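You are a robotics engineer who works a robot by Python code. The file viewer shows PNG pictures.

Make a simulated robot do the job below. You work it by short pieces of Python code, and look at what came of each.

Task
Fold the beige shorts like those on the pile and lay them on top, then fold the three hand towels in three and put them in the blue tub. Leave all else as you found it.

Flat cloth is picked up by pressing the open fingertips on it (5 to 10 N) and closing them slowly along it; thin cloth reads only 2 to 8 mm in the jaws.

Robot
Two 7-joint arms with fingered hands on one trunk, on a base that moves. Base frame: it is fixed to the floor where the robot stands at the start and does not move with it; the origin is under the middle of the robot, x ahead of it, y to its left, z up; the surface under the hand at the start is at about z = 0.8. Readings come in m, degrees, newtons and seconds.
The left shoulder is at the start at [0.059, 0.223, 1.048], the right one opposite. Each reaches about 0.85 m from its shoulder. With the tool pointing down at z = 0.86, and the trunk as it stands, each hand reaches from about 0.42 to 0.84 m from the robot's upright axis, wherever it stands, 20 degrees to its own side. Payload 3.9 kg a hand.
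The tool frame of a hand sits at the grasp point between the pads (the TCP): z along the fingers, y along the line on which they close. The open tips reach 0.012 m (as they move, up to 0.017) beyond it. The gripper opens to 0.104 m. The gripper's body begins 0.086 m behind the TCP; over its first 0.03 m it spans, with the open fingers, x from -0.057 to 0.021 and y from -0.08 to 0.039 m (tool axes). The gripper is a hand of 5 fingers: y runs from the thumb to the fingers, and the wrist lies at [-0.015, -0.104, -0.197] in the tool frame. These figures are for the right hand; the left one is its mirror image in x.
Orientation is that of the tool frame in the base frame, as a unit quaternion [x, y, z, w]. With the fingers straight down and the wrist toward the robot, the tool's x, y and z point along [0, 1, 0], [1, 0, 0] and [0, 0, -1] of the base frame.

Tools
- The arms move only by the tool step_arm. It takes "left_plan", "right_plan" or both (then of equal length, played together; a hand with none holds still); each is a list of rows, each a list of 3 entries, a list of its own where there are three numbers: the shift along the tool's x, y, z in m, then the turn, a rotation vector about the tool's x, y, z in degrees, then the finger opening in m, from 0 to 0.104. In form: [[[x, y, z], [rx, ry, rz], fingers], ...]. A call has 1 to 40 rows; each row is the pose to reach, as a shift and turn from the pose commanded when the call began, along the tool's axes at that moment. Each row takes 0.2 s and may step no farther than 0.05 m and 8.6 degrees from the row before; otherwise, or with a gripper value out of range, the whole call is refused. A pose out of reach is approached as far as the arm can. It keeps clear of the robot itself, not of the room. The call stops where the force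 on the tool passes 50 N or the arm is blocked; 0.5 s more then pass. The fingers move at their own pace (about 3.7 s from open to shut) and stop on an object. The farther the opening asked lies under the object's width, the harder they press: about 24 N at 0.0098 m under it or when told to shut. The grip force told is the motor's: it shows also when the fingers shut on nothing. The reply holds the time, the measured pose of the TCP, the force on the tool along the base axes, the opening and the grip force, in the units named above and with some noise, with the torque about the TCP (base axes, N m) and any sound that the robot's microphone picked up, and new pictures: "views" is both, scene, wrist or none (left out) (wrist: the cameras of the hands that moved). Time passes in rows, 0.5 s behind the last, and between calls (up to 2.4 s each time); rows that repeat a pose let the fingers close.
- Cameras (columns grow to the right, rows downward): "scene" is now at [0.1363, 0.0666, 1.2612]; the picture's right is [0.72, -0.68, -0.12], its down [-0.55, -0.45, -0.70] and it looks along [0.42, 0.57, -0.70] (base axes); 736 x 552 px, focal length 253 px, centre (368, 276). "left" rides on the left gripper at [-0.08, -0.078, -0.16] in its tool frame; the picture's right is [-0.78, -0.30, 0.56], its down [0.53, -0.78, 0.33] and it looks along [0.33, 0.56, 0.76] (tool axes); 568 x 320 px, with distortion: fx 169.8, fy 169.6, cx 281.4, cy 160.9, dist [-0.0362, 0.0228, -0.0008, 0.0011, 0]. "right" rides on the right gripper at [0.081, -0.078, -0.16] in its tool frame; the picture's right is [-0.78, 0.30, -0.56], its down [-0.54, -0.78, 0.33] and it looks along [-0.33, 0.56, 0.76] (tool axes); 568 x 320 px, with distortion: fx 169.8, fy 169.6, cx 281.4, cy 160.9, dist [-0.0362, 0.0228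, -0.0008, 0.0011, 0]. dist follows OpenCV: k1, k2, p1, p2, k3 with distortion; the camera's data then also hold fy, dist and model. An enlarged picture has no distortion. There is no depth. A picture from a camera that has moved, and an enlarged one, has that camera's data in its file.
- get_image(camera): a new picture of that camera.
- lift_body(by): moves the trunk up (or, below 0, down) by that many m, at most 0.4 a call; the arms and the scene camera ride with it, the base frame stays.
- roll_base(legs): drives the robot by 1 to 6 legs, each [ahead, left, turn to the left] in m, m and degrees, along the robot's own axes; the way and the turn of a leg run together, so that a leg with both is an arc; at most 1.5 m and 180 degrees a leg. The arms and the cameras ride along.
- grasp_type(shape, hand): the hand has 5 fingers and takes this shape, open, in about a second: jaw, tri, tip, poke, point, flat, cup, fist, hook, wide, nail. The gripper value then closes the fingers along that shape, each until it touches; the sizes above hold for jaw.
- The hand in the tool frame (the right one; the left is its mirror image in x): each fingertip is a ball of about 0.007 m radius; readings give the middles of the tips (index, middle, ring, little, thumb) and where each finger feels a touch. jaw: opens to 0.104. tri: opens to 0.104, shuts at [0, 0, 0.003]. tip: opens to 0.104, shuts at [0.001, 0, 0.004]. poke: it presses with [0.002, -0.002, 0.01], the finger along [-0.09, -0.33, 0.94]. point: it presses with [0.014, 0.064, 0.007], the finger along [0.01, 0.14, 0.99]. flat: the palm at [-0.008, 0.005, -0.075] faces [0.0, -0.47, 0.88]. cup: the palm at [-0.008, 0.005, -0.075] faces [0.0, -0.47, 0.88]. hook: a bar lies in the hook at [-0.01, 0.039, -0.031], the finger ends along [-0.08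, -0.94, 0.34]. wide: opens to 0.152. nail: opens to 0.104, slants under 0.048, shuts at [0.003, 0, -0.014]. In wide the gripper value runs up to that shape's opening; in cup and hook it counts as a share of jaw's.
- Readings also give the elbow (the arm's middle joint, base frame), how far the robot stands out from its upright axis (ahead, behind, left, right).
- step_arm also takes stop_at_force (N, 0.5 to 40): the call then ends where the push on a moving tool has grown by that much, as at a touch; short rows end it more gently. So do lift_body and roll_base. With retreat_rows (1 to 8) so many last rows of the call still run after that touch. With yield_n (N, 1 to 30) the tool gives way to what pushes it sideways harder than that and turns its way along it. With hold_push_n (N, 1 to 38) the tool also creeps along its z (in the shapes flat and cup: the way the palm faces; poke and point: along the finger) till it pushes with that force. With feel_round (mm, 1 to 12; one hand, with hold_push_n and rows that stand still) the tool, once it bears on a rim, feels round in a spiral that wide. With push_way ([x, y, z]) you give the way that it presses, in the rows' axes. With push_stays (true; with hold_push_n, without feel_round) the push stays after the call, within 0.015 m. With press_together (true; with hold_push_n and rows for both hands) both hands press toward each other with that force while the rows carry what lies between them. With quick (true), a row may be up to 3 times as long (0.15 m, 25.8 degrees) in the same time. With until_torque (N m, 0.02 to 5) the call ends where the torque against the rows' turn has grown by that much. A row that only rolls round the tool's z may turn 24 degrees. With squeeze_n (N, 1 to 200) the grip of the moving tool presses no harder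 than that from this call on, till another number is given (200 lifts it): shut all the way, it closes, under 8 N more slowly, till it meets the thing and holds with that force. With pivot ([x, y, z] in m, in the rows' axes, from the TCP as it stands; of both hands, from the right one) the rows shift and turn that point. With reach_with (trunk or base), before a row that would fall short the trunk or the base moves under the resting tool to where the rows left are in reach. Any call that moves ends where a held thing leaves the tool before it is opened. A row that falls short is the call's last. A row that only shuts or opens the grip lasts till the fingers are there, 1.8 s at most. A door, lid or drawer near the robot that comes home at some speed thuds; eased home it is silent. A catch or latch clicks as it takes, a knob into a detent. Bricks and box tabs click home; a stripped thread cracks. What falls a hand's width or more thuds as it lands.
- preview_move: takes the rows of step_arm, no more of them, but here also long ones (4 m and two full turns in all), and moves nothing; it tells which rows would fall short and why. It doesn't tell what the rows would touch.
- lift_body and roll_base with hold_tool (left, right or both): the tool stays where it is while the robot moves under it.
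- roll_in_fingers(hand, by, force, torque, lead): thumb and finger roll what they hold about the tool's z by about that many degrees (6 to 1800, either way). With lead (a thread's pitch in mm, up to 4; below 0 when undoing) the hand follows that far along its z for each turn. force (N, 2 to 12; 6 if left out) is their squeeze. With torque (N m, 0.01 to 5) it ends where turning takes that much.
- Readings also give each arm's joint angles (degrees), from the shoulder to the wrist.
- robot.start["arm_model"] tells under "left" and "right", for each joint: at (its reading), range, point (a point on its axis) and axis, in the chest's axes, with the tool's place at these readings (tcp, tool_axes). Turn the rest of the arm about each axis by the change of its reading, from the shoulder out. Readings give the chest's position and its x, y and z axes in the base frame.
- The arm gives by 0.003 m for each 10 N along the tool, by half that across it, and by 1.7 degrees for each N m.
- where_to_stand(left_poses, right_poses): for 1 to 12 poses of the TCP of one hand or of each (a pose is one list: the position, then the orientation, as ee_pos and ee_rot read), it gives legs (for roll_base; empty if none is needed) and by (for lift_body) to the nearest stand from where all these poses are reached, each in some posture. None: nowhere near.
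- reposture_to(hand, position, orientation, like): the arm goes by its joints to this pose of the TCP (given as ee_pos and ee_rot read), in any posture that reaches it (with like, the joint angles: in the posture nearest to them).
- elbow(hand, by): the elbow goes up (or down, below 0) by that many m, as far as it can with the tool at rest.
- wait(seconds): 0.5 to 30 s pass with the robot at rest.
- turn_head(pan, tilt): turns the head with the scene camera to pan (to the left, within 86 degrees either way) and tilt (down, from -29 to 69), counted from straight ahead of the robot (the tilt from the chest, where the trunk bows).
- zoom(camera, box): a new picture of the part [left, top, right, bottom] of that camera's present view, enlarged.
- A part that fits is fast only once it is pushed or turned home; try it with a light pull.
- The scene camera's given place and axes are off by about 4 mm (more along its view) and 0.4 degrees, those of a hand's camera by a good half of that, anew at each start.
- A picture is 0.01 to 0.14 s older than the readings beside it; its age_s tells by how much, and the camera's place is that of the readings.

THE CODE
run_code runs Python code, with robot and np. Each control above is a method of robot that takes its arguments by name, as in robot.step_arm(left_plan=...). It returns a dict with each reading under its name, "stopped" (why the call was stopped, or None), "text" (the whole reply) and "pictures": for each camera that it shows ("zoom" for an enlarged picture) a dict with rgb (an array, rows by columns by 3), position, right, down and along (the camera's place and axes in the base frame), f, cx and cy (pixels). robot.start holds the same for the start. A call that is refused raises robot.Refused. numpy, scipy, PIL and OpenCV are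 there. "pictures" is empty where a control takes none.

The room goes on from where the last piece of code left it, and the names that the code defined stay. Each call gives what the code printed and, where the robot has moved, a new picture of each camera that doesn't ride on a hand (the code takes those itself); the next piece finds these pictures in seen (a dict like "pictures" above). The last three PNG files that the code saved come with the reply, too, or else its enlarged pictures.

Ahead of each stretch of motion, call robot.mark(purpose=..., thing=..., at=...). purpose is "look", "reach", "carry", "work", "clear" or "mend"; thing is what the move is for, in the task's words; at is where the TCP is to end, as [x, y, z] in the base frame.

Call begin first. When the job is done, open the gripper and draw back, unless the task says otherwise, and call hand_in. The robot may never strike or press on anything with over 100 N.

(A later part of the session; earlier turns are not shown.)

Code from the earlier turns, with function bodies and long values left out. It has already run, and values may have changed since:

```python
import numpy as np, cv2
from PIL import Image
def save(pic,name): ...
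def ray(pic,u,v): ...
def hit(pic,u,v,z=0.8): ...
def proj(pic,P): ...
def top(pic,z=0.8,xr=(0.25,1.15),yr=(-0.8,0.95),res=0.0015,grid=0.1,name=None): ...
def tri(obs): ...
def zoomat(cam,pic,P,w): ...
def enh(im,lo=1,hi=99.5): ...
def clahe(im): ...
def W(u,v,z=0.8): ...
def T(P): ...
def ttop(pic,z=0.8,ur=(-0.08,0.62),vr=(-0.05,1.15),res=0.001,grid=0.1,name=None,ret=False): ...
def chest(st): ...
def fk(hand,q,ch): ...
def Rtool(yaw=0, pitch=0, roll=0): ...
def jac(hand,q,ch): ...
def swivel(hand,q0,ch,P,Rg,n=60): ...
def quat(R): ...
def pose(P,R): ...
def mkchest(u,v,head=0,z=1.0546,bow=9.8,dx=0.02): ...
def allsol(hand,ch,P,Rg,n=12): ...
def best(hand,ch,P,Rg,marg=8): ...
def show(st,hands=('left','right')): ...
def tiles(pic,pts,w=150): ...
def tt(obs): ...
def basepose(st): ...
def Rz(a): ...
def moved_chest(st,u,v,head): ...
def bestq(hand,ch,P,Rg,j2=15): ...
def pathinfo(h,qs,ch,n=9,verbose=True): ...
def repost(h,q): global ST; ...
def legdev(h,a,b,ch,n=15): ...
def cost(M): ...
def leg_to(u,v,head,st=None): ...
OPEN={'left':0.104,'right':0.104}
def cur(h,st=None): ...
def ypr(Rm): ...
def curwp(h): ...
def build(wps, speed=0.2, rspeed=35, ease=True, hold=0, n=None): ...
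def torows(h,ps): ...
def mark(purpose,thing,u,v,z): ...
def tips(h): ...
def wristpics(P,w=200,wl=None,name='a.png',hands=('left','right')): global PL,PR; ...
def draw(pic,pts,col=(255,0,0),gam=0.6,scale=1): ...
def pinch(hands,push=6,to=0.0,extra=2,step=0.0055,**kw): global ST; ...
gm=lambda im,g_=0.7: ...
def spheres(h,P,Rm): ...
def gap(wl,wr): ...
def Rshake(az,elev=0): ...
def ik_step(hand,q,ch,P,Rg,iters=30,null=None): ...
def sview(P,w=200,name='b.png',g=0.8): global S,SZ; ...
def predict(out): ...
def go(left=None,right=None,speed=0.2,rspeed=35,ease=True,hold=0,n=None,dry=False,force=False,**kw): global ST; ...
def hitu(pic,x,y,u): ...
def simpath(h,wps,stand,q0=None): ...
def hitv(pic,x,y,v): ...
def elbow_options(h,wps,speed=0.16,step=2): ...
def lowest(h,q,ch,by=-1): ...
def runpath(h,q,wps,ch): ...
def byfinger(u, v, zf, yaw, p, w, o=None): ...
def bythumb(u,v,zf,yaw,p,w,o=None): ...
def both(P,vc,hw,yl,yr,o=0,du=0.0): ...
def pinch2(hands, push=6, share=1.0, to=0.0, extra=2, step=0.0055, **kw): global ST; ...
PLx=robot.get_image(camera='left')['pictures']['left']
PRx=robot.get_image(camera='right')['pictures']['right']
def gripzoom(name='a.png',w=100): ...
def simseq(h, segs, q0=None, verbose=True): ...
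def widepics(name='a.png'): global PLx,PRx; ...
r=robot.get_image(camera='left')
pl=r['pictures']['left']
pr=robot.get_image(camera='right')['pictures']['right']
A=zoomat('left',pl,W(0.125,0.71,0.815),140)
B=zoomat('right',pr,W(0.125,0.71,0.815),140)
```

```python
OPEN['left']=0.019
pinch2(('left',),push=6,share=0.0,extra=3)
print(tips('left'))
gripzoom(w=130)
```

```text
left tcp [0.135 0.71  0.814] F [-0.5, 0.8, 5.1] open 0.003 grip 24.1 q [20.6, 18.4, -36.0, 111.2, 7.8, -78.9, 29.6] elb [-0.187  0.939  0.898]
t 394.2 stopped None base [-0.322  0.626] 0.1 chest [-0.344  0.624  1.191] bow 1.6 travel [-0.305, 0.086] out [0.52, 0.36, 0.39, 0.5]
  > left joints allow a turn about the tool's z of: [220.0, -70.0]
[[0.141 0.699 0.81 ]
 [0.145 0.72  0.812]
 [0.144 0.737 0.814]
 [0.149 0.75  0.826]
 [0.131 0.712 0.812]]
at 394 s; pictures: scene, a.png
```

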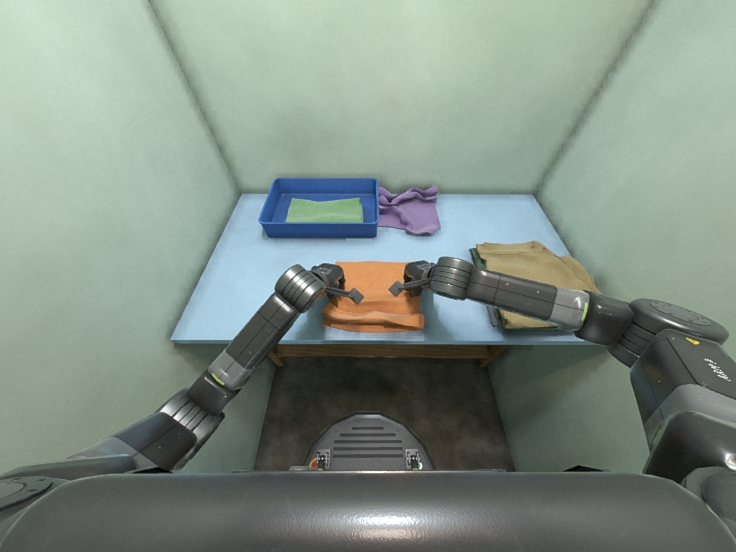

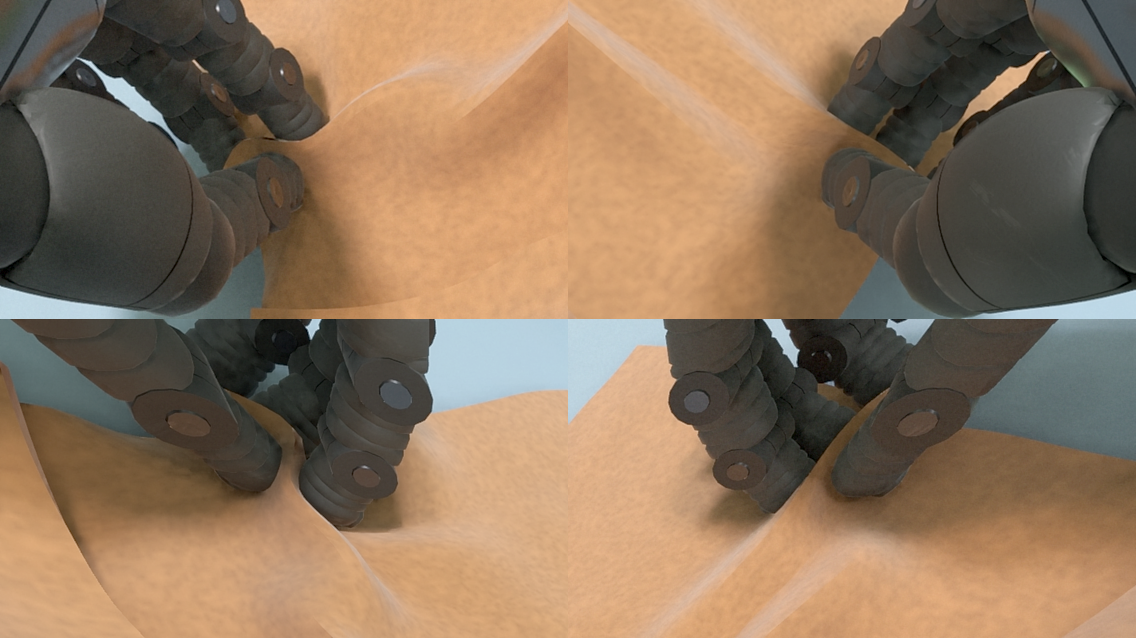

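```python
s0=(-0.322,0.626,0.1,0); s1=(-0.20,0.63,0.1,0)
segL=[(s0,(0.135,0.711,0.86,-12,6,0)),(s0,(0.15,0.74,0.99,-11,20,0)),(s0,(0.26,0.83,1.13,-10,30,0)),(s0,(0.41,0.878,1.16,-10,32,0)),(s1,(0.545,0.878,1.09,-10,32,0)),(s1,(0.40,0.878,0.965,-10,20,0)),(s1,(0.52,0.878,0.85,-10,14,0))]
segR=[(s0,(0.137,0.503,0.86,13,4,0)),(s0,(0.15,0.531,0.99,15,20,0)),(s0,(0.26,0.621,1.13,16,30,0)),(s0,(0.41,0.669,1.16,16,32,0)),(s1,(0.545,0.669,1.09,16,32,0)),(s1,(0.40,0.669,0.965,16,20,0)),(s1,(0.52,0.669,0.85,16,14,0))]
simseq('left',segL); simseq('right',segR);
```

```text
l [  0.14   0.71   0.86 -12.     6.     0.  ] q [ 23.  19. -35. 117.   9. -84.  30.] elb [-0.175  0.94   0.905] v [0.94 0.94] err 0.0
  l [  0.15   0.74   0.99 -11.    20.     0.  ] q [ 30.  22. -28. 130.  12. -90.  29.] elb [-0.143  0.958  0.928] v [0.94 0.96] err 0.0
  l [  0.26   0.83   1.13 -10.    30.     0.  ] q [ 50.  26. -15. 112.  27. -82.  17.] elb [-0.072  0.985  1.007] v [0.96 0.99] err 0.0
  l [  0.41   0.88   1.16 -10.    32.     0.  ] q [ 68.  21. -17.  70.  32. -62.   0.] elb [-0.015  0.957  1.086] v [0.96 0.98] err 0.0
  l [  0.55   0.88   1.09 -10.    32.     0.  ] q [ 62.  20. -17.  68.  32. -54.  -1.] elb [0.095 0.956 1.053] v [0.96 0.96] err 0.0
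  l [  0.4    0.88   0.96 -10.    20.     0.  ] q [ 35.  29. -14. 100.  29. -67.  10.] elb [-0.008  1.003  0.96 ] v [0.96 1.  ] err 0.0
  l [  0.52   0.88   0.85 -10.    14.     0.  ] q [ 52.  16. -22.  49.  33. -45.  -7.] elb [0.073 0.935 1.005] v [0.93 1.  ] err 0.0
  r [ 0.14  0.5   0.86 13.    4.    0.  ] q [ 59.  44. -78. 117.  28. -69.  64.] elb [-0.095  0.184  1.058] v [0.18 0.19] err 0.0
  r [ 0.15  0.53  0.99 15.   20.    0.  ] q [ 66.  44. -72. 128.  24. -75.  67.] elb [-0.079  0.184  1.089] v [0.18 0.18] err 0.0
  r [ 0.26  0.62  1.13 16.   30.    0.  ] q [ 82.  24. -68. 104.  28. -73.  59.] elb [-0.001  0.282  1.146] v [0.19 0.28] err 0.0
  r [ 0.41  0.67  1.16 16.   32.    0.  ] q [ 90.   4. -68.  56.  34. -50.  43.] elb [0.023 0.395 1.187] v [0.29 0.39] err 0.0
  r [ 0.55  0.67  1.09 16.   32.    0.  ] q [ 84.   4. -70.  53.  29. -43.  46.] elb [0.143 0.399 1.152] v [0.4 0.4] err 0.0
  r [ 0.4   0.67  0.96 16.   20.    0.  ] q [ 70.  15. -74.  88.  21. -65.  60.] elb [0.118 0.336 1.077] v [0.34 0.39] err 0.0
  r [ 0.52  0.67  0.85 16.   14.    0.  ] q [ 72.  -9. -75.  22.  42. -31.  31.] elb [0.12  0.476 1.085] v [0.34 0.48] err 0.0
at 394 s; pictures: none, as the robot has not moved
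```

```python
L=[(0.136,0.711,0.86,-12,6,0,0),(0.14,0.73,0.99,-11,20,0,0),(0.20,0.80,1.10,-10,28,0,0),(0.30,0.872,1.15,-10,32,0,0)]
R=[(0.137,0.503,0.86,13,4,0,0),(0.14,0.521,0.99,15,20,0,0),(0.20,0.591,1.10,16,28,0,0),(0.30,0.663,1.15,16,32,0,0)]
mark('carry','orange hand towel',*L[-1][:3])
go(left=L,right=R,speed=0.15)
sview((0.3,0.77,1.0),300,'b.png'); widepics()
```

```text
pred left 17 rows; q end [ 53.  27. -11. 102.  32. -76.  10.] elbow end [-0.063  0.992  1.025] elb v [0.939 0.992] wrist v [0.75 0.92] err 0.0003
 pred right 17 rows; q end [ 85.  16. -68.  91.  27. -69.  57.] elbow end [0.015 0.329 1.16 ] elb v [0.172 0.329] wrist v [0.459 0.595] err 0.0002
left tcp [0.303 0.871 1.146] F [0.1, 0.7, 0.0] open 0.0009 grip 24.2 q [53.6, 26.3, -11.3, 101.7, 30.7, -77.6, 9.7] elb [-0.059  0.99   1.023]
right tcp [0.303 0.663 1.142] F [0.0, 0.1, -0.4] open 0.0069 grip 24.5 q [84.2, 15.8, -67.7, 91.1, 26.5, -69.3, 56.8] elb [0.015 0.33  1.155]
t 398.9 stopped None base [-0.322  0.626] 0.1 chest [-0.341  0.625  1.19 ] bow 1.8 travel [-0.305, 0.086] out [0.66, 0.36, 0.44, 0.36]
  > left joints allow a turn about the tool's z of: [180.0, -200.0]
  > right joints allow a turn about the tool's z of: [110.0, -120.0]
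at 400 s; pictures: scene, b.png, a.png
```

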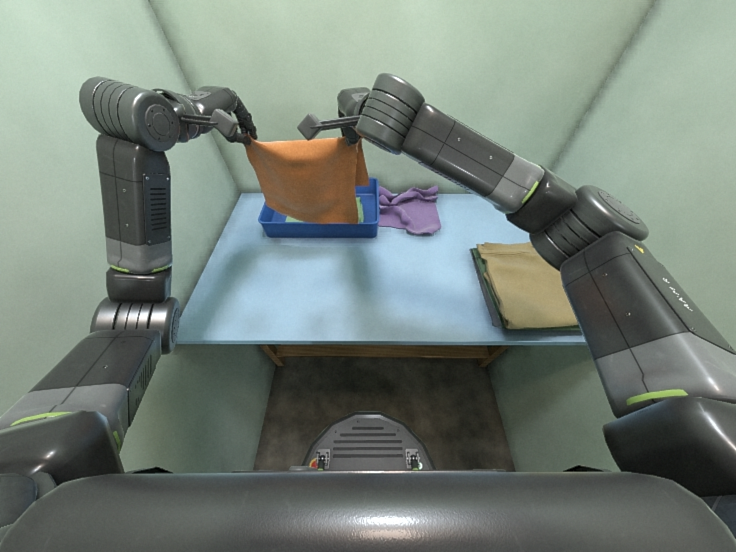

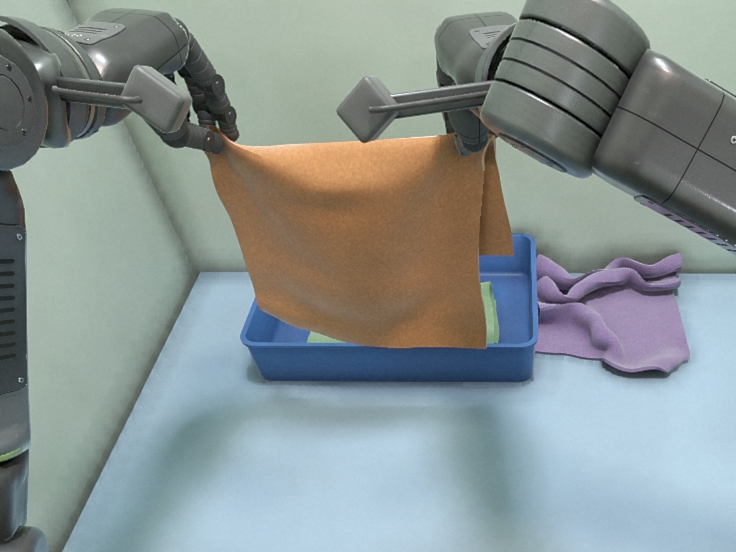

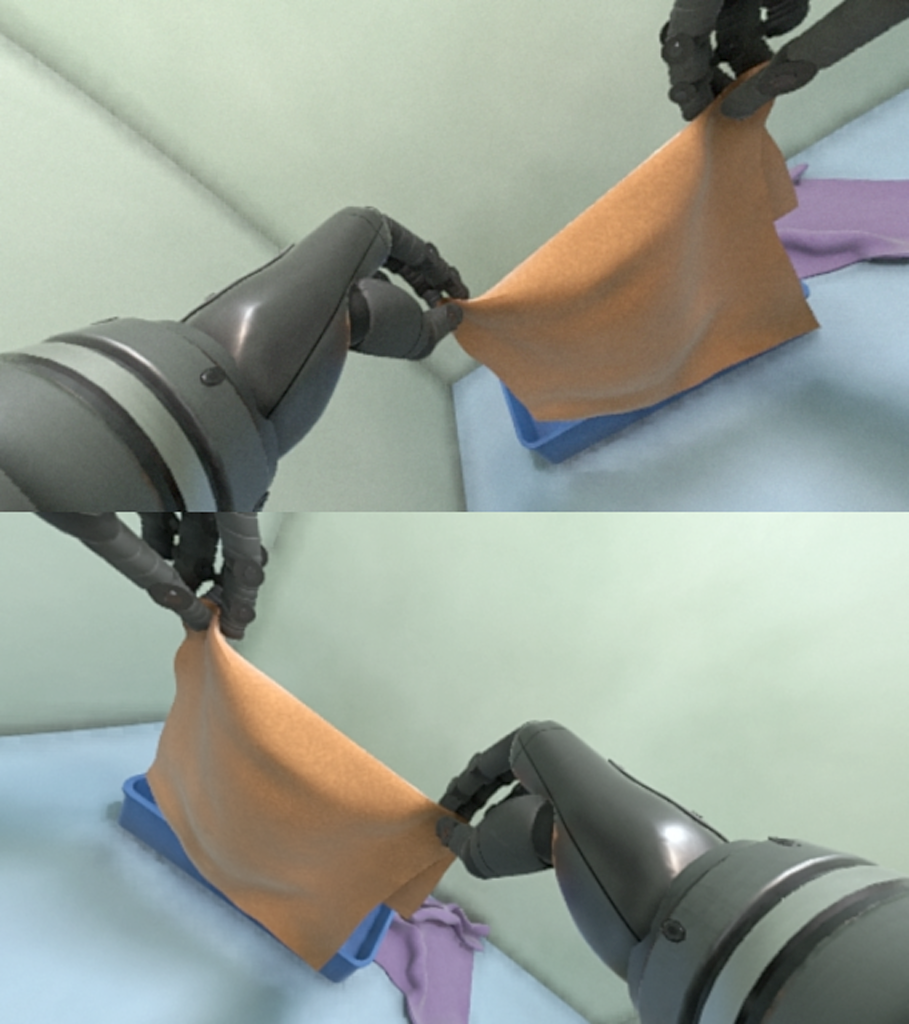

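```python
gripzoom('c.png',w=100)
sview((0.3,0.77,1.0),260,'b.png'); widepics()
```

```text
at 402 s; pictures: c.png, b.png, a.png
```

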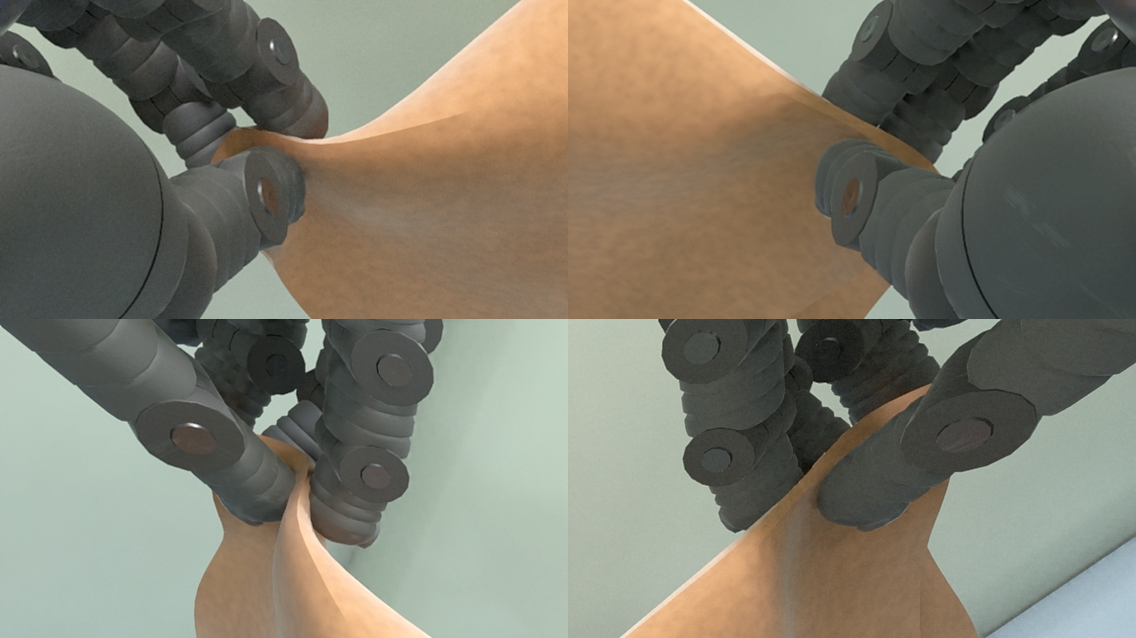

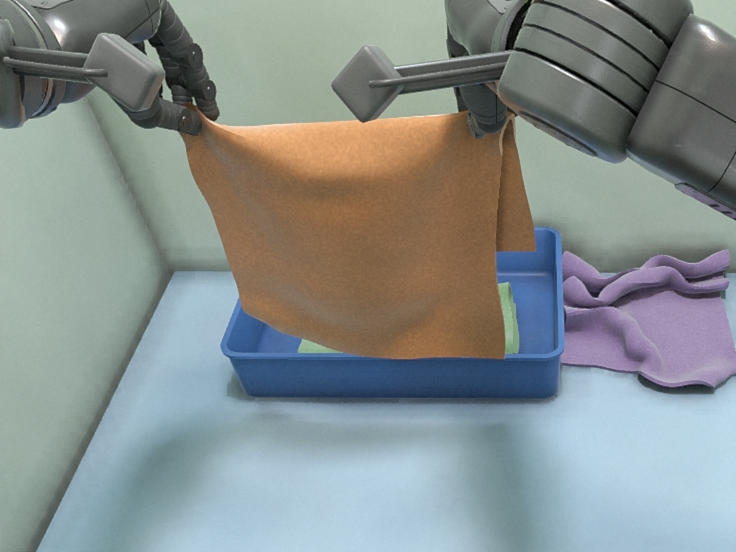

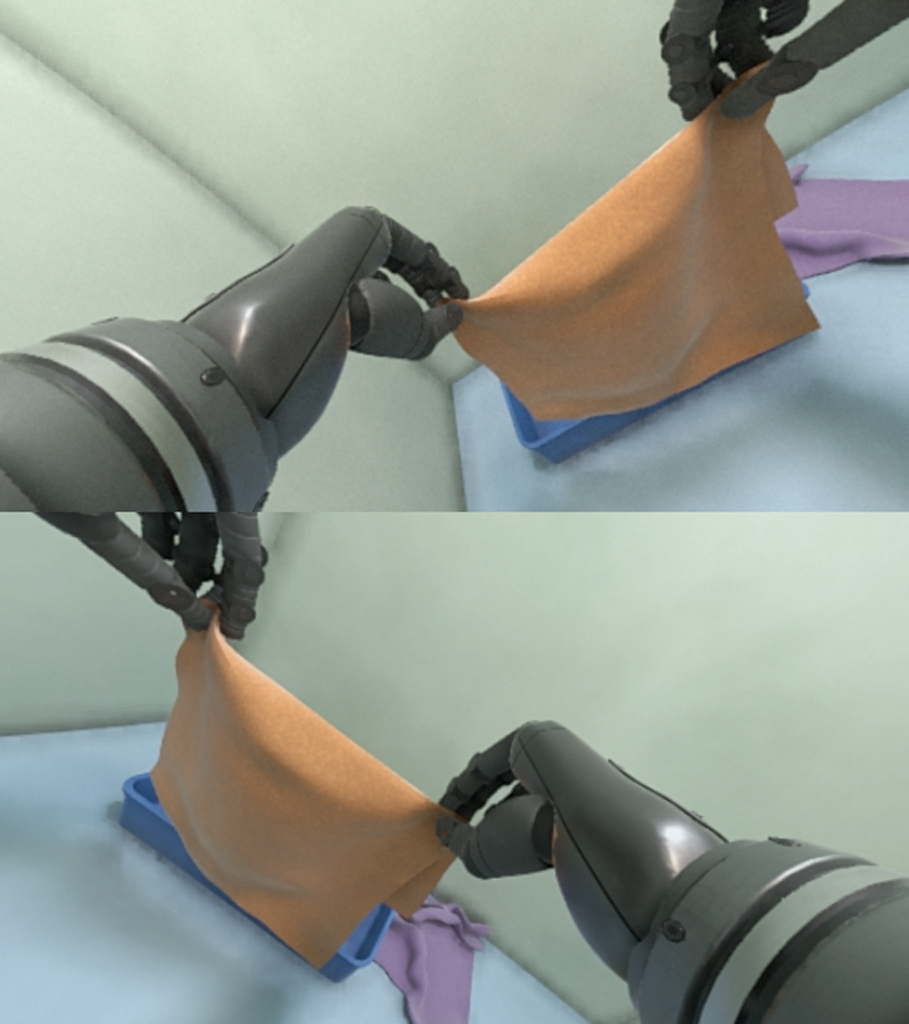

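```python
print('longL',tt([(SZ,243,311),(PLx,535/1.6,420/1.6),(PRx,149/1.6,(775-512)/1.6)]))
print('longR',tt([(SZ,505,358),(PLx,820/1.6,327/1.6),(PRx,320/1.6,(969-512)/1.6)]))
print('shortR',tt([(SZ,535,251),(PLx,798/1.6,207/1.6),(PRx,409/1.6,(918-512)/1.6)]))
print('ridgeR',tt([(SZ,512,116),(PLx,772/1.6,62/1.6)]))
ims=[zoomat('left',PLx,W(0.33,0.90,0.9),130)['rgb'],zoomat('right',PRx,W(0.33,0.90,0.92),130)['rgb']]
Image.fromarray(gm(np.hstack(ims),0.7)).save('a.png')
```

```text
longL (array([0.35 , 0.919, 0.923]), [1.9, 1.0, 1.6])
longR (array([0.307, 0.648, 0.901]), [4.6, 1.4, 2.6])
shortR (array([0.329, 0.618, 1.012]), [7.4, 1.9, 3.5])
ridgeR (array([0.306, 0.639, 1.141]), [9.1, 6.4])
at 402 s; pictures: a.png
```

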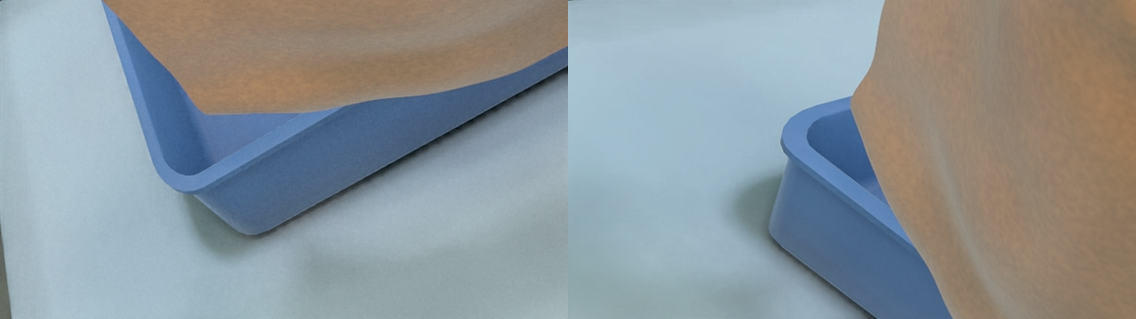

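```python
PP=[(0.295,0.735,1.085,30),(0.28,0.705,1.042,28),(0.245,0.705,1.03,27),(0.19,0.705,0.985,24),(0.12,0.705,0.905,20),(0.075,0.705,0.835,18)]
L=[(u,v+0.104,z+0.003,-10,p,0,0) for u,v,z,p in PP]; R=[(u,v-0.104,z,16,p,0,0) for u,v,z,p in PP]
mark('mend','orange hand towel',*L[-1][:3])
go(left=L,right=R,speed=0.14)
sview((0.18,0.7,0.82),260,'b.png'); ttop([SZ],0.804,(-0.04,0.4),(0.5,0.9),0.0006,0.05,'c.png');
```

```text
pred left 17 rows; q end [ -8.  28. -15. 132.   5. -60.  23.] elbow end [-0.33   0.995  0.898] elb v [0.961 0.996] wrist v [0.852 0.913] err 0.0002
 pred right 17 rows; q end [ 48.  33. -87. 124.  -6. -78.  78.] elbow end [-0.095  0.24   0.99 ] elb v [0.24  0.324] wrist v [0.536 0.59 ] err 0.0002
left tcp [0.076 0.808 0.839] F [-0.7, 0.5, 0.9] open 0.0009 grip 24.0 q [-6.9, 27.7, -15.9, 131.2, 5.1, -60.5, 23.6] elb [-0.328  0.994  0.898]
right tcp [0.074 0.601 0.836] F [-0.2, -0.1, -0.2] open 0.0066 grip 24.0 q [47.8, 33.1, -87.1, 123.6, -5.8, -76.9, 78.4] elb [-0.097  0.239  0.993]
t 406.1 stopped None base [-0.322  0.626] 0.1 chest [-0.344  0.625  1.19 ] bow 1.6 travel [-0.305, 0.086] out [0.44, 0.36, 0.44, 0.45]
  > left joints allow a turn about the tool's z of: [290.0, -50.0]
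  > right joints allow a turn about the tool's z of: [80.0, -90.0]
at 406 s; pictures: scene, b.png, c.png
```

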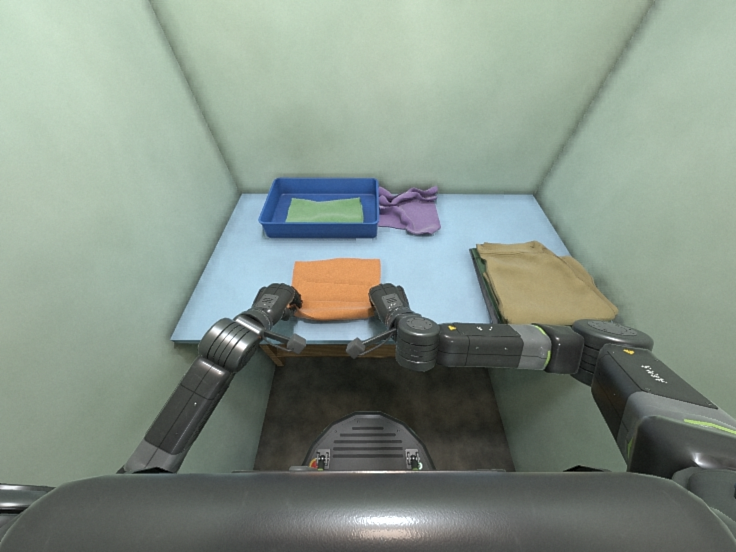

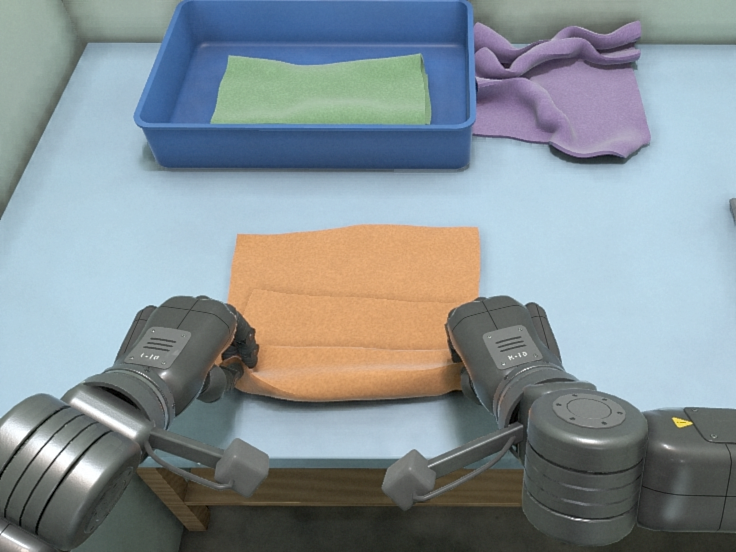

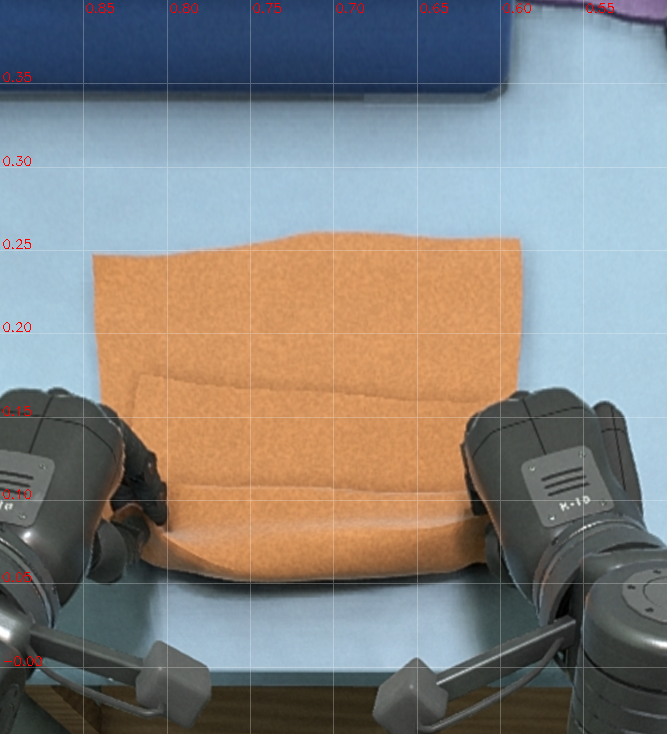

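```python
wl=byfinger(0.249,0.816,0.826,-10,0,0.036); wr=byfinger(0.259,0.618,0.826,16,0,0.036)
L=[(0.072,0.81,0.84,-10,16,0,0.05),(0.075,0.812,0.89,-10,14,0,0.05),(0.17,0.817,0.885,-10,5,0,0.04),wl]
R=[(0.072,0.601,0.84,16,16,0,0.05),(0.075,0.603,0.89,16,14,0,0.05),(0.175,0.608,0.885,16,5,0,0.04),wr]
print(gap(wl,wr))
mark('mend','orange hand towel',*wl[:3])
go(left=L,right=R,speed=0.15)
sview((0.18,0.7,0.82),260,'b.png'); ttop([SZ],0.804,(-0.04,0.4),(0.5,0.9),0.0006,0.05,'c.png');
wz=wristpics({'left':W(0.23,0.81,0.81),'right':W(0.235,0.62,0.81)},170)
```

```text
0.018
 pred left 19 rows; q end [ 30.  22. -22.  94.  23. -76.  13.] elbow end [-0.143  0.959  0.928] elb v [0.959 1.003] wrist v [0.851 0.853] err 0.0003
 pred right 19 rows; q end [ 63.  19. -77.  83.  35. -64.  52.] elbow end [-0.025  0.312  1.041] elb v [0.24  0.312] wrist v [0.542 0.567] err 0.0002
left tcp [0.223 0.821 0.831] F [-0.6, 0.7, 0.8] open 0.0357 grip 0.1 q [29.5, 21.6, -21.6, 95.5, 22.4, -76.9, 13.0] elb [-0.144  0.961  0.926]
right tcp [0.233 0.61  0.83 ] F [-0.2, 0.1, -0.2] open 0.0375 grip 0.1 q [62.5, 19.5, -76.6, 83.7, 34.5, -64.5, 51.5] elb [-0.026  0.31   1.04 ]
t 411.2 stopped None base [-0.322  0.626] 0.1 chest [-0.342  0.625  1.19 ] bow 1.7 travel [-0.305, 0.086] out [0.62, 0.36, 0.41, 0.38]
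  > left joints allow a turn about the tool's z of: [120.0, -150.0]
  > right joints allow a turn about the tool's z of: [100.0, -100.0]
at 411 s; pictures: scene, b.png, c.png, a.png
```

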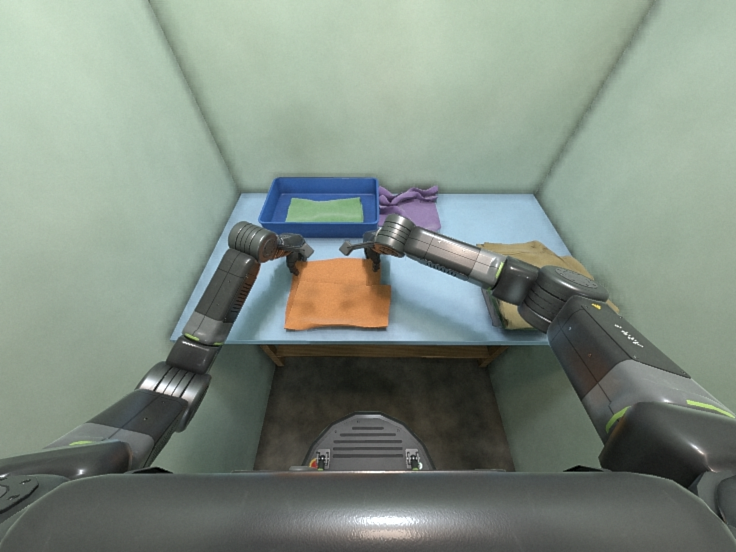

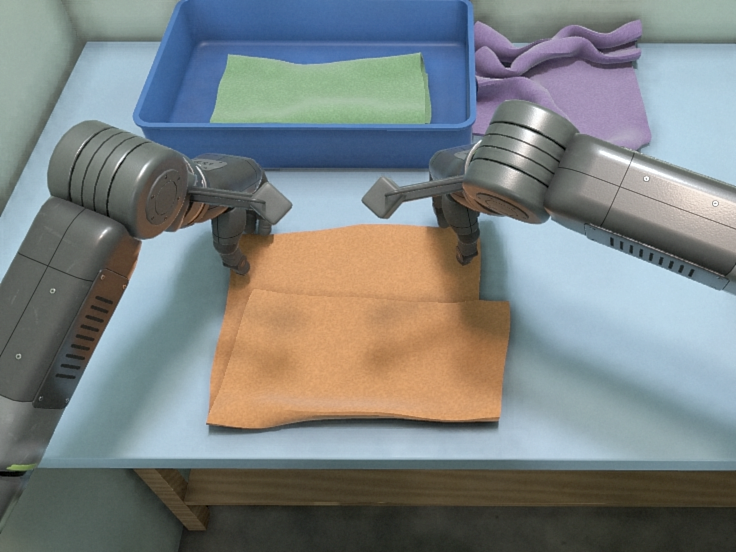

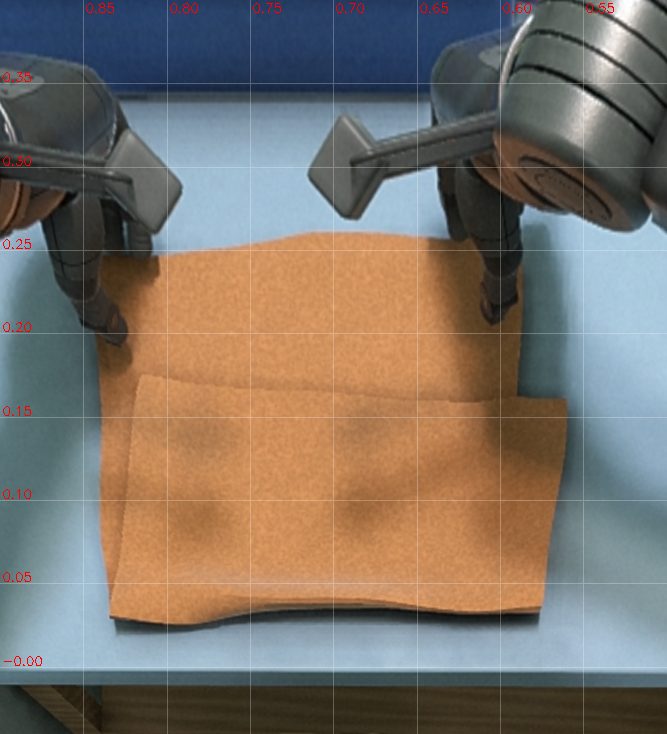

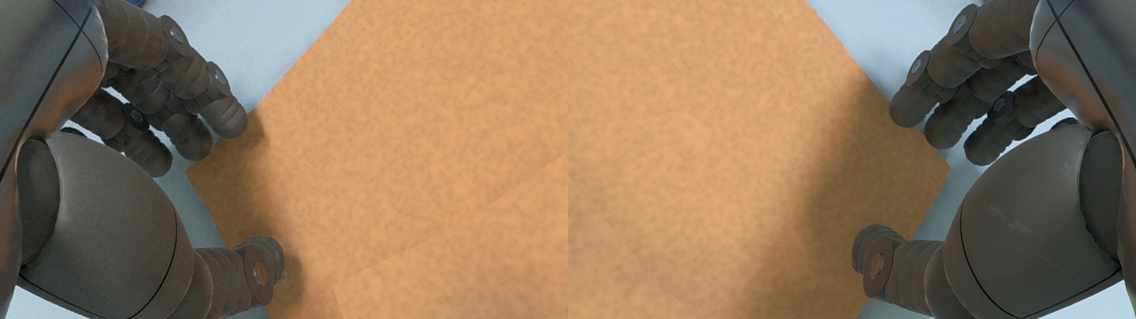

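```python
wl=byfinger(0.248,0.816,0.803,-10,1,0.036); wr=byfinger(0.258,0.618,0.803,16,1,0.036)
go(left=[wl],right=[wr],speed=0.03,ease=False,stop_at_force=4)
print(tips('left'),tips('right'))
pinch2(('left','right'),push=6,share=0.7)
print(tips('left'),tips('right'))
gripzoom(w=130)
```

```text
pred left 4 rows; q end [ 27.  21. -22.  94.  21. -72.  13.] elbow end [-0.154  0.958  0.92 ] elb v [0.958 0.96 ] wrist v [0.854 0.854] err 0.0001
 pred right 4 rows; q end [ 60.  19. -78.  82.  31. -61.  53.] elbow end [-0.03   0.313  1.028] elb v [0.311 0.313] wrist v [0.567 0.567] err 0.0001
left tcp [0.223 0.82  0.815] F [-0.7, 0.6, 2.9] open 0.0363 grip 0.0 q [27.9, 21.2, -21.9, 94.2, 21.1, -73.7, 13.2] elb [-0.15   0.959  0.922]
right tcp [0.233 0.611 0.815] F [0.2, 0.1, 0.9] open 0.0375 grip 0.0 q [61.2, 19.3, -77.7, 82.5, 32.5, -61.9, 52.6] elb [-0.029  0.312  1.034]
t 412.8 stopped stopped in row 4 (left hand): the force on the tool changed by as much as was asked; the commanded pose now lies on the row's line, as far along as the tool got base [-0.322  0.626] 0.1 chest [-0.342  0.625  1.191] bow 1.7 travel [-0.306, 0.086] out [0.62, 0.36, 0.41, 0.38]
  > left joints allow a turn about the tool's z of: [120.0, -150.0]
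  > right joints allow a turn about the tool's z of: [100.0, -100.0]
  > stopped in row 4 (left hand): the force on the tool changed by as much as was asked; the commanded pose now lies on the row's line, as far along as the tool got
[[0.247 0.81  0.811]
 [0.25  0.827 0.812]
 [0.253 0.843 0.816]
 [0.258 0.857 0.828]
 [0.198 0.825 0.813]] [[0.256 0.624 0.811]
 [0.26  0.607 0.812]
 [0.267 0.592 0.815]
 [0.272 0.578 0.828]
 [0.209 0.604 0.812]]
left tcp [0.211 0.822 0.814] F [1.0, -0.3, 6.9] open 0.0099 grip 24.4 q [25.7, 22.1, -21.4, 97.0, 21.0, -73.6, 13.8] elb [-0.162  0.963  0.918]
right tcp [0.222 0.609 0.813] F [0.3, 2.7, 6.4] open 0.0108 grip 23.9 q [60.0, 20.6, -77.7, 85.5, 30.9, -62.4, 54.2] elb [-0.035  0.304  1.03 ]
t 415.1 stopped None base [-0.322  0.626] 0.1 chest [-0.343  0.625  1.191] bow 1.6 travel [-0.306, 0.086] out [0.6, 0.36, 0.41, 0.39]
  > left joints allow a turn about the tool's z of: [130.0, -160.0]
  > right joints allow a turn about the tool's z of: [110.0, -100.0]
[[0.222 0.812 0.81 ]
 [0.226 0.831 0.811]
 [0.223 0.848 0.815]
 [0.228 0.863 0.827]
 [0.207 0.82  0.814]] [[0.232 0.62  0.809]
 [0.237 0.602 0.811]
 [0.236 0.584 0.813]
 [0.242 0.571 0.825]
 [0.22  0.611 0.813]]
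at 415 s; pictures: scene, a.png
```

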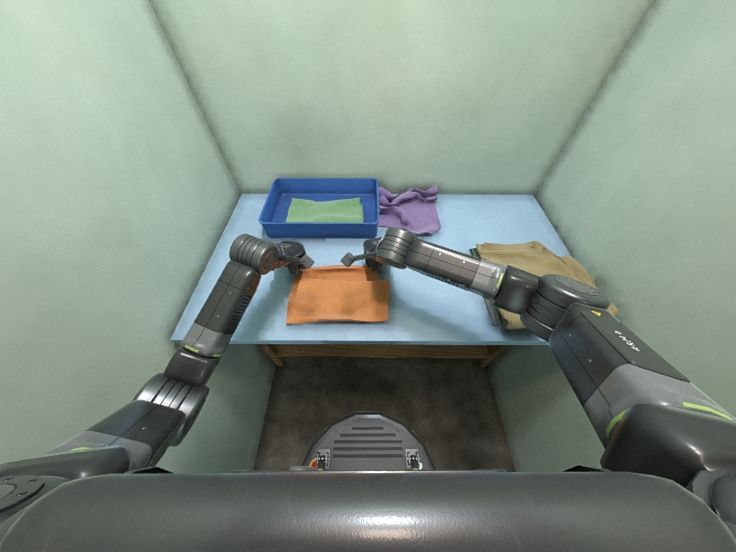

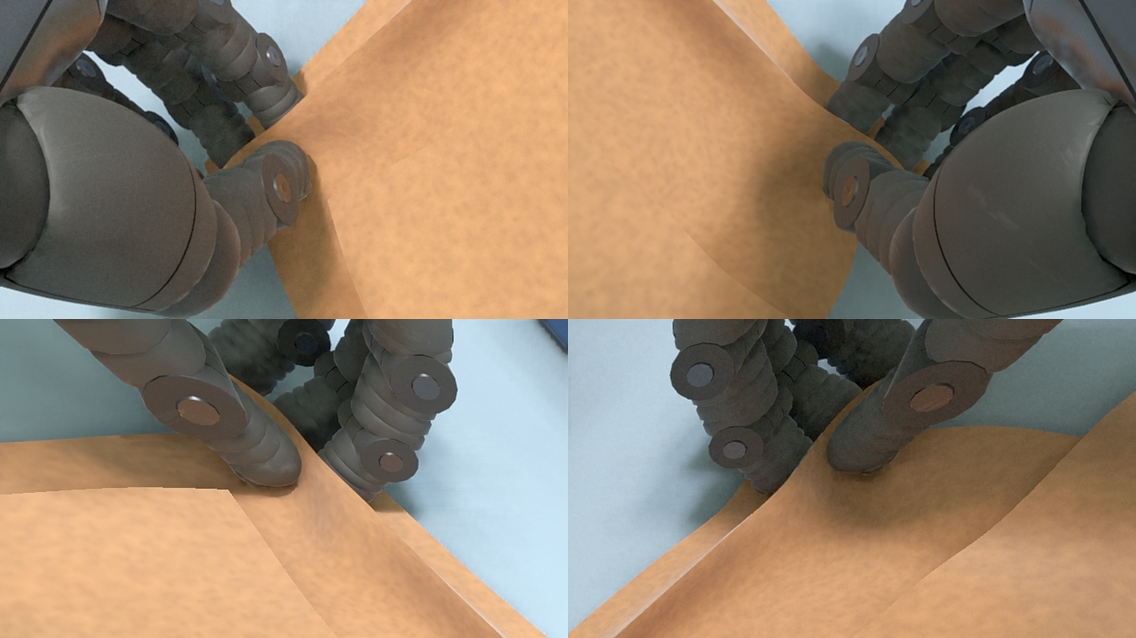

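```python
L=[(0.205,0.821,0.87,-10,8,0,0),(0.20,0.81,1.0,-10,25,0,0),(0.25,0.80,1.12,-10,39,0,0),(0.32,0.797,1.17,-10,45,0,0)]
R=[(0.213,0.608,0.87,16,8,0,0),(0.203,0.597,1.0,16,25,0,0),(0.25,0.587,1.12,16,39,0,0),(0.32,0.583,1.17,16,45,0,0)]
mark('mend','orange hand towel',*L[-1][:3])
go(left=L,right=R,speed=0.16)
sview((0.3,0.69,1.0),330,'b.png'); widepics()
```

```text
pred left 15 rows; q end [ 51.  18. -16. 104.  17. -65.  15.] elbow end [-0.055  0.943  1.001] elb v [0.943 0.98 ] wrist v [0.849 0.859] err 0.0002
 pred right 15 rows; q end [ 78.  29. -64.  99.  16. -57.  59.] elbow end [-0.014  0.258  1.13 ] elb v [0.24  0.298] wrist v [0.51  0.562] err 0.0003
left tcp [0.322 0.796 1.165] F [0.0, -1.6, 0.1] open 0.0045 grip 24.0 q [50.7, 18.0, -15.9, 104.3, 16.9, -65.0, 15.1] elb [-0.054  0.944  1.   ]
right tcp [0.322 0.584 1.165] F [-0.5, 2.0, -0.6] open 0.0042 grip 24.2 q [77.7, 28.4, -63.4, 99.4, 15.8, -58.0, 58.1] elb [-0.013  0.261  1.128]
t 419.4 stopped None base [-0.322  0.626] 0.1 chest [-0.341  0.624  1.191] bow 1.7 travel [-0.306, 0.086] out [0.67, 0.36, 0.39, 0.44]
  > left joints allow a turn about the tool's z of: [200.0, -140.0]
  > right joints allow a turn about the tool's z of: [120.0, -40.0]
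at 421 s; pictures: scene, b.png, a.png
```

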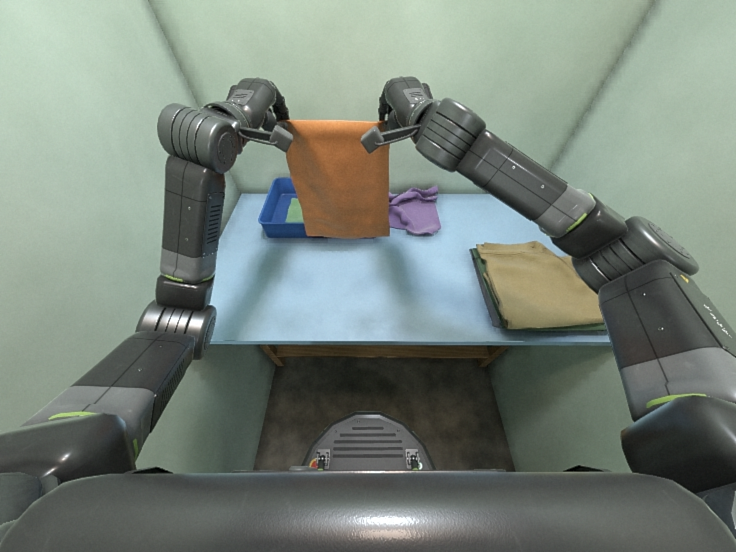

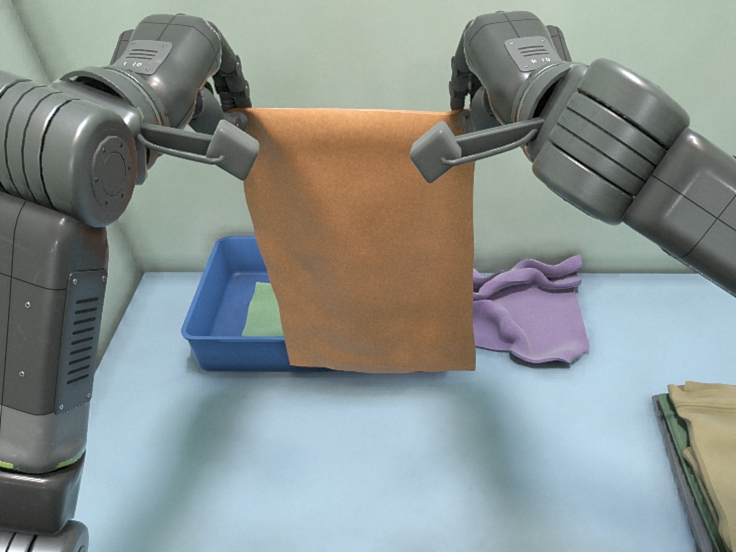

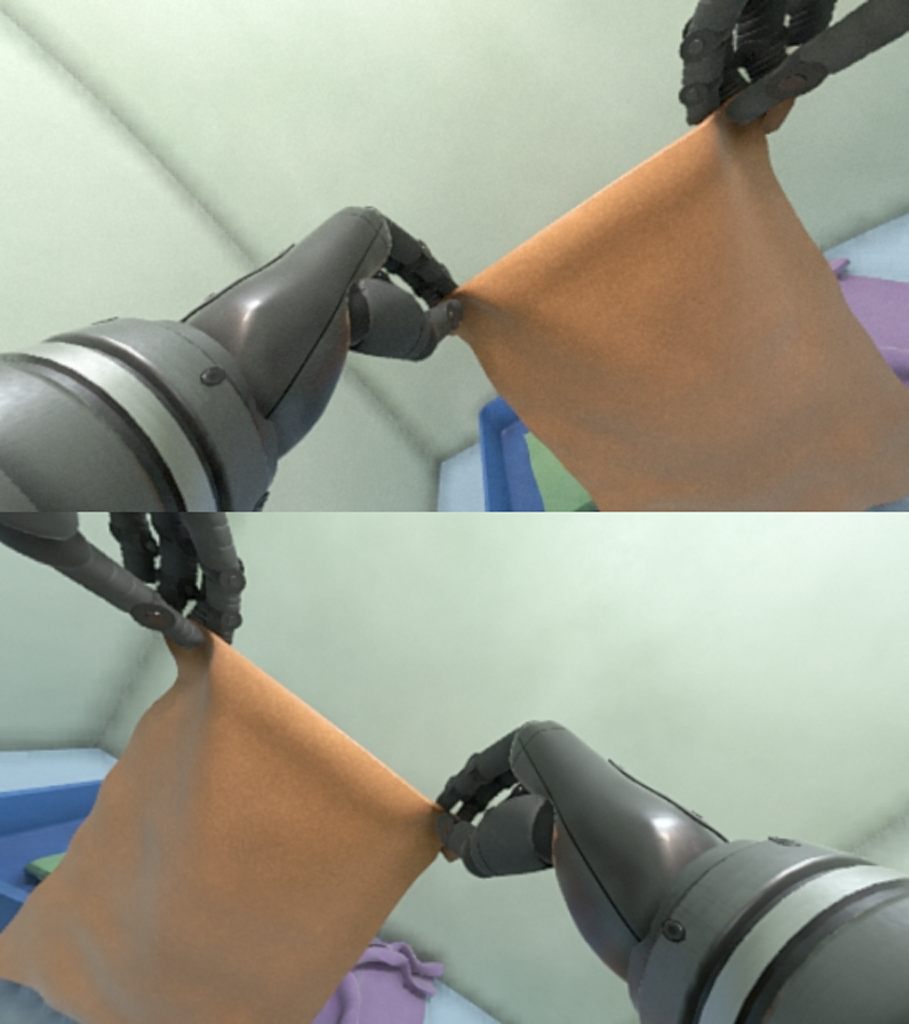

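```python
for x,y in [(290,366),(380,372),(475,370)]: print([np.round(hitu(SZ,x,y,u),3) for u in (0.32,0.335)])
PP=[(0.315,1.136,44),(0.295,1.126,43),(0.265,1.117,41),(0.225,1.075,37),(0.14,0.98,28),(0.075,0.90,20),(0.04,0.845,15)]
L=[(u,0.795,z,-10,p,0,0) for u,z,p in PP]; R=[(u,0.584,z,16,p,0,0) for u,z,p in PP]
mark('mend','orange hand towel',*L[-1][:3])
go(left=L,right=R,speed=0.13)
sview((0.16,0.69,0.82),260,'b.png'); ttop([SZ],0.804,(-0.04,0.4),(0.5,0.9),0.0006,0.05,'c.png');
```

```text
[array([0.32 , 0.812, 0.84 ]), array([0.335, 0.817, 0.825])]
[array([0.32 , 0.689, 0.829]), array([0.335, 0.691, 0.813])]
[array([0.32 , 0.557, 0.832]), array([0.335, 0.555, 0.817])]
 pred left 19 rows; q end [-10.  27. -17. 137.   3. -67.  24.] elbow end [-0.344  0.99   0.899] elb v [0.943 0.99 ] wrist v [0.836 0.848] err 0.0002
 pred right 19 rows; q end [ 44.  35. -84. 131.  -4. -82.  75.] elbow end [-0.114  0.226  0.984] elb v [0.224 0.259] wrist v [0.511 0.528] err 0.0001
left tcp [0.038 0.796 0.845] F [0.1, -2.4, 0.8] open 0.0039 grip 24.6 q [-10.2, 27.0, -17.7, 137.5, 2.3, -67.1, 24.3] elb [-0.345  0.99   0.899]
right tcp [0.038 0.582 0.845] F [-0.8, 3.3, -0.6] open 0.0036 grip 24.4 q [43.5, 36.4, -84.2, 131.3, -4.6, -81.5, 74.6] elb [-0.118  0.223  0.988]
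t 425.6 stopped None base [-0.322  0.626] 0.1 chest [-0.344  0.625  1.192] bow 1.6 travel [-0.306, 0.086] out [0.4, 0.36, 0.44, 0.47]
  > left joints allow a turn about the tool's z of: [300.0, -50.0]
  > right joints allow a turn about the tool's z of: [70.0, -80.0]
at 426 s; pictures: scene, b.png, c.png
```

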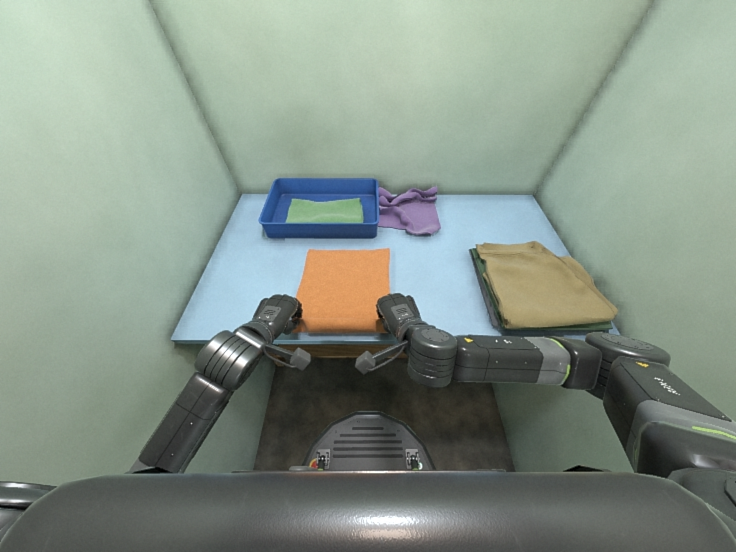

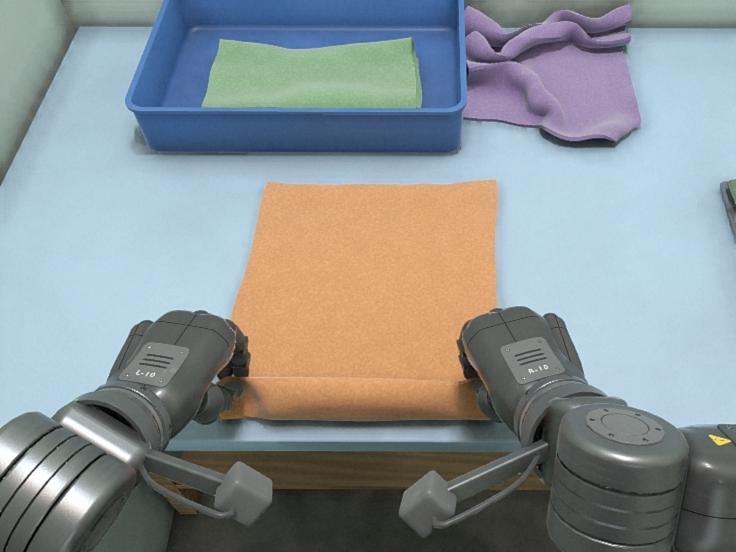

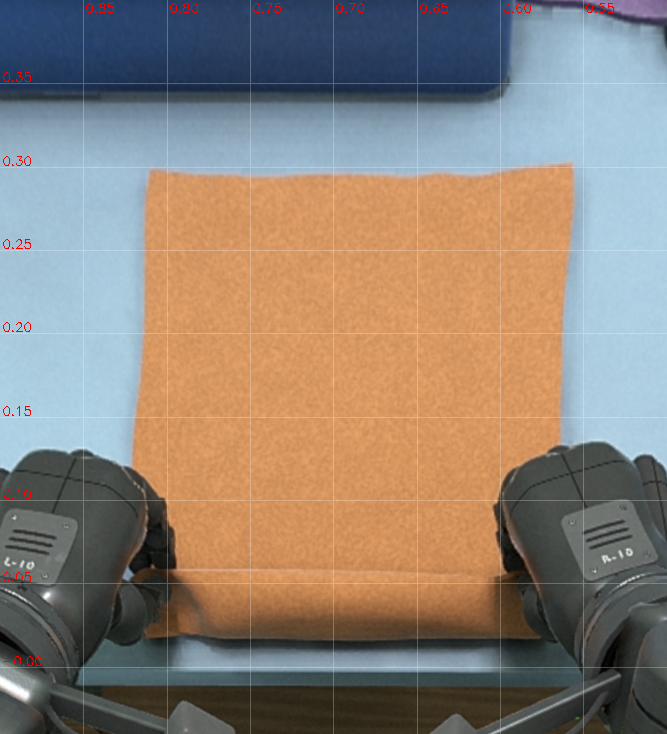

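```python
L=[(0.036,0.795,0.845,-10,14,0,0.048),(0.05,0.795,0.885,-10,14,0,0.048),(0.14,0.795,0.875,-10,6,0,0.04),(0.183,0.7955,0.829,-10,2.5,0,0.036)]
R=[(0.036,0.584,0.845,16,14,0,0.048),(0.05,0.585,0.885,16,14,0,0.048),(0.138,0.588,0.875,16,6,0,0.04),(0.179,0.589,0.829,15,2.5,0,0.036)]
print(gap(L[-1],R[-1]))
mark('reach','orange hand towel',0.183,0.7955,0.815)
go(left=L,right=R,speed=0.15)
sview((0.16,0.69,0.82),260,'b.png'); ttop([SZ],0.804,(-0.04,0.4),(0.5,0.9),0.0006,0.05,'c.png');
```

```text
0.016
 pred left 17 rows; q end [ 22.  20. -21. 105.  17. -77.  16.] elbow end [-0.179  0.952  0.908] elb v [0.952 0.991] wrist v [0.83  0.837] err 0.0003
 pred right 17 rows; q end [ 56.  26. -75.  99.  26. -69.  58.] elbow end [-0.056  0.271  1.019] elb v [0.223 0.271] wrist v [0.525 0.545] err 0.0002
left tcp [0.185 0.795 0.829] F [-0.5, 0.8, 0.9] open 0.0372 grip 0.1 q [22.4, 19.5, -21.3, 105.1, 16.4, -78.2, 16.2] elb [-0.176  0.95   0.906]
right tcp [0.181 0.589 0.828] F [-0.2, -0.1, -0.3] open 0.036 grip 0.1 q [56.5, 26.6, -75.5, 99.1, 26.3, -69.6, 58.3] elb [-0.054  0.272  1.021]
t 430.6 stopped None base [-0.322  0.626] 0.1 chest [-0.342  0.625  1.191] bow 1.7 travel [-0.306, 0.086] out [0.57, 0.36, 0.4, 0.42]
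  > left joints allow a turn about the tool's z of: [190.0, -100.0]
  > right joints allow a turn about the tool's z of: [160.0, -150.0]
at 431 s; pictures: scene, b.png, c.png
```

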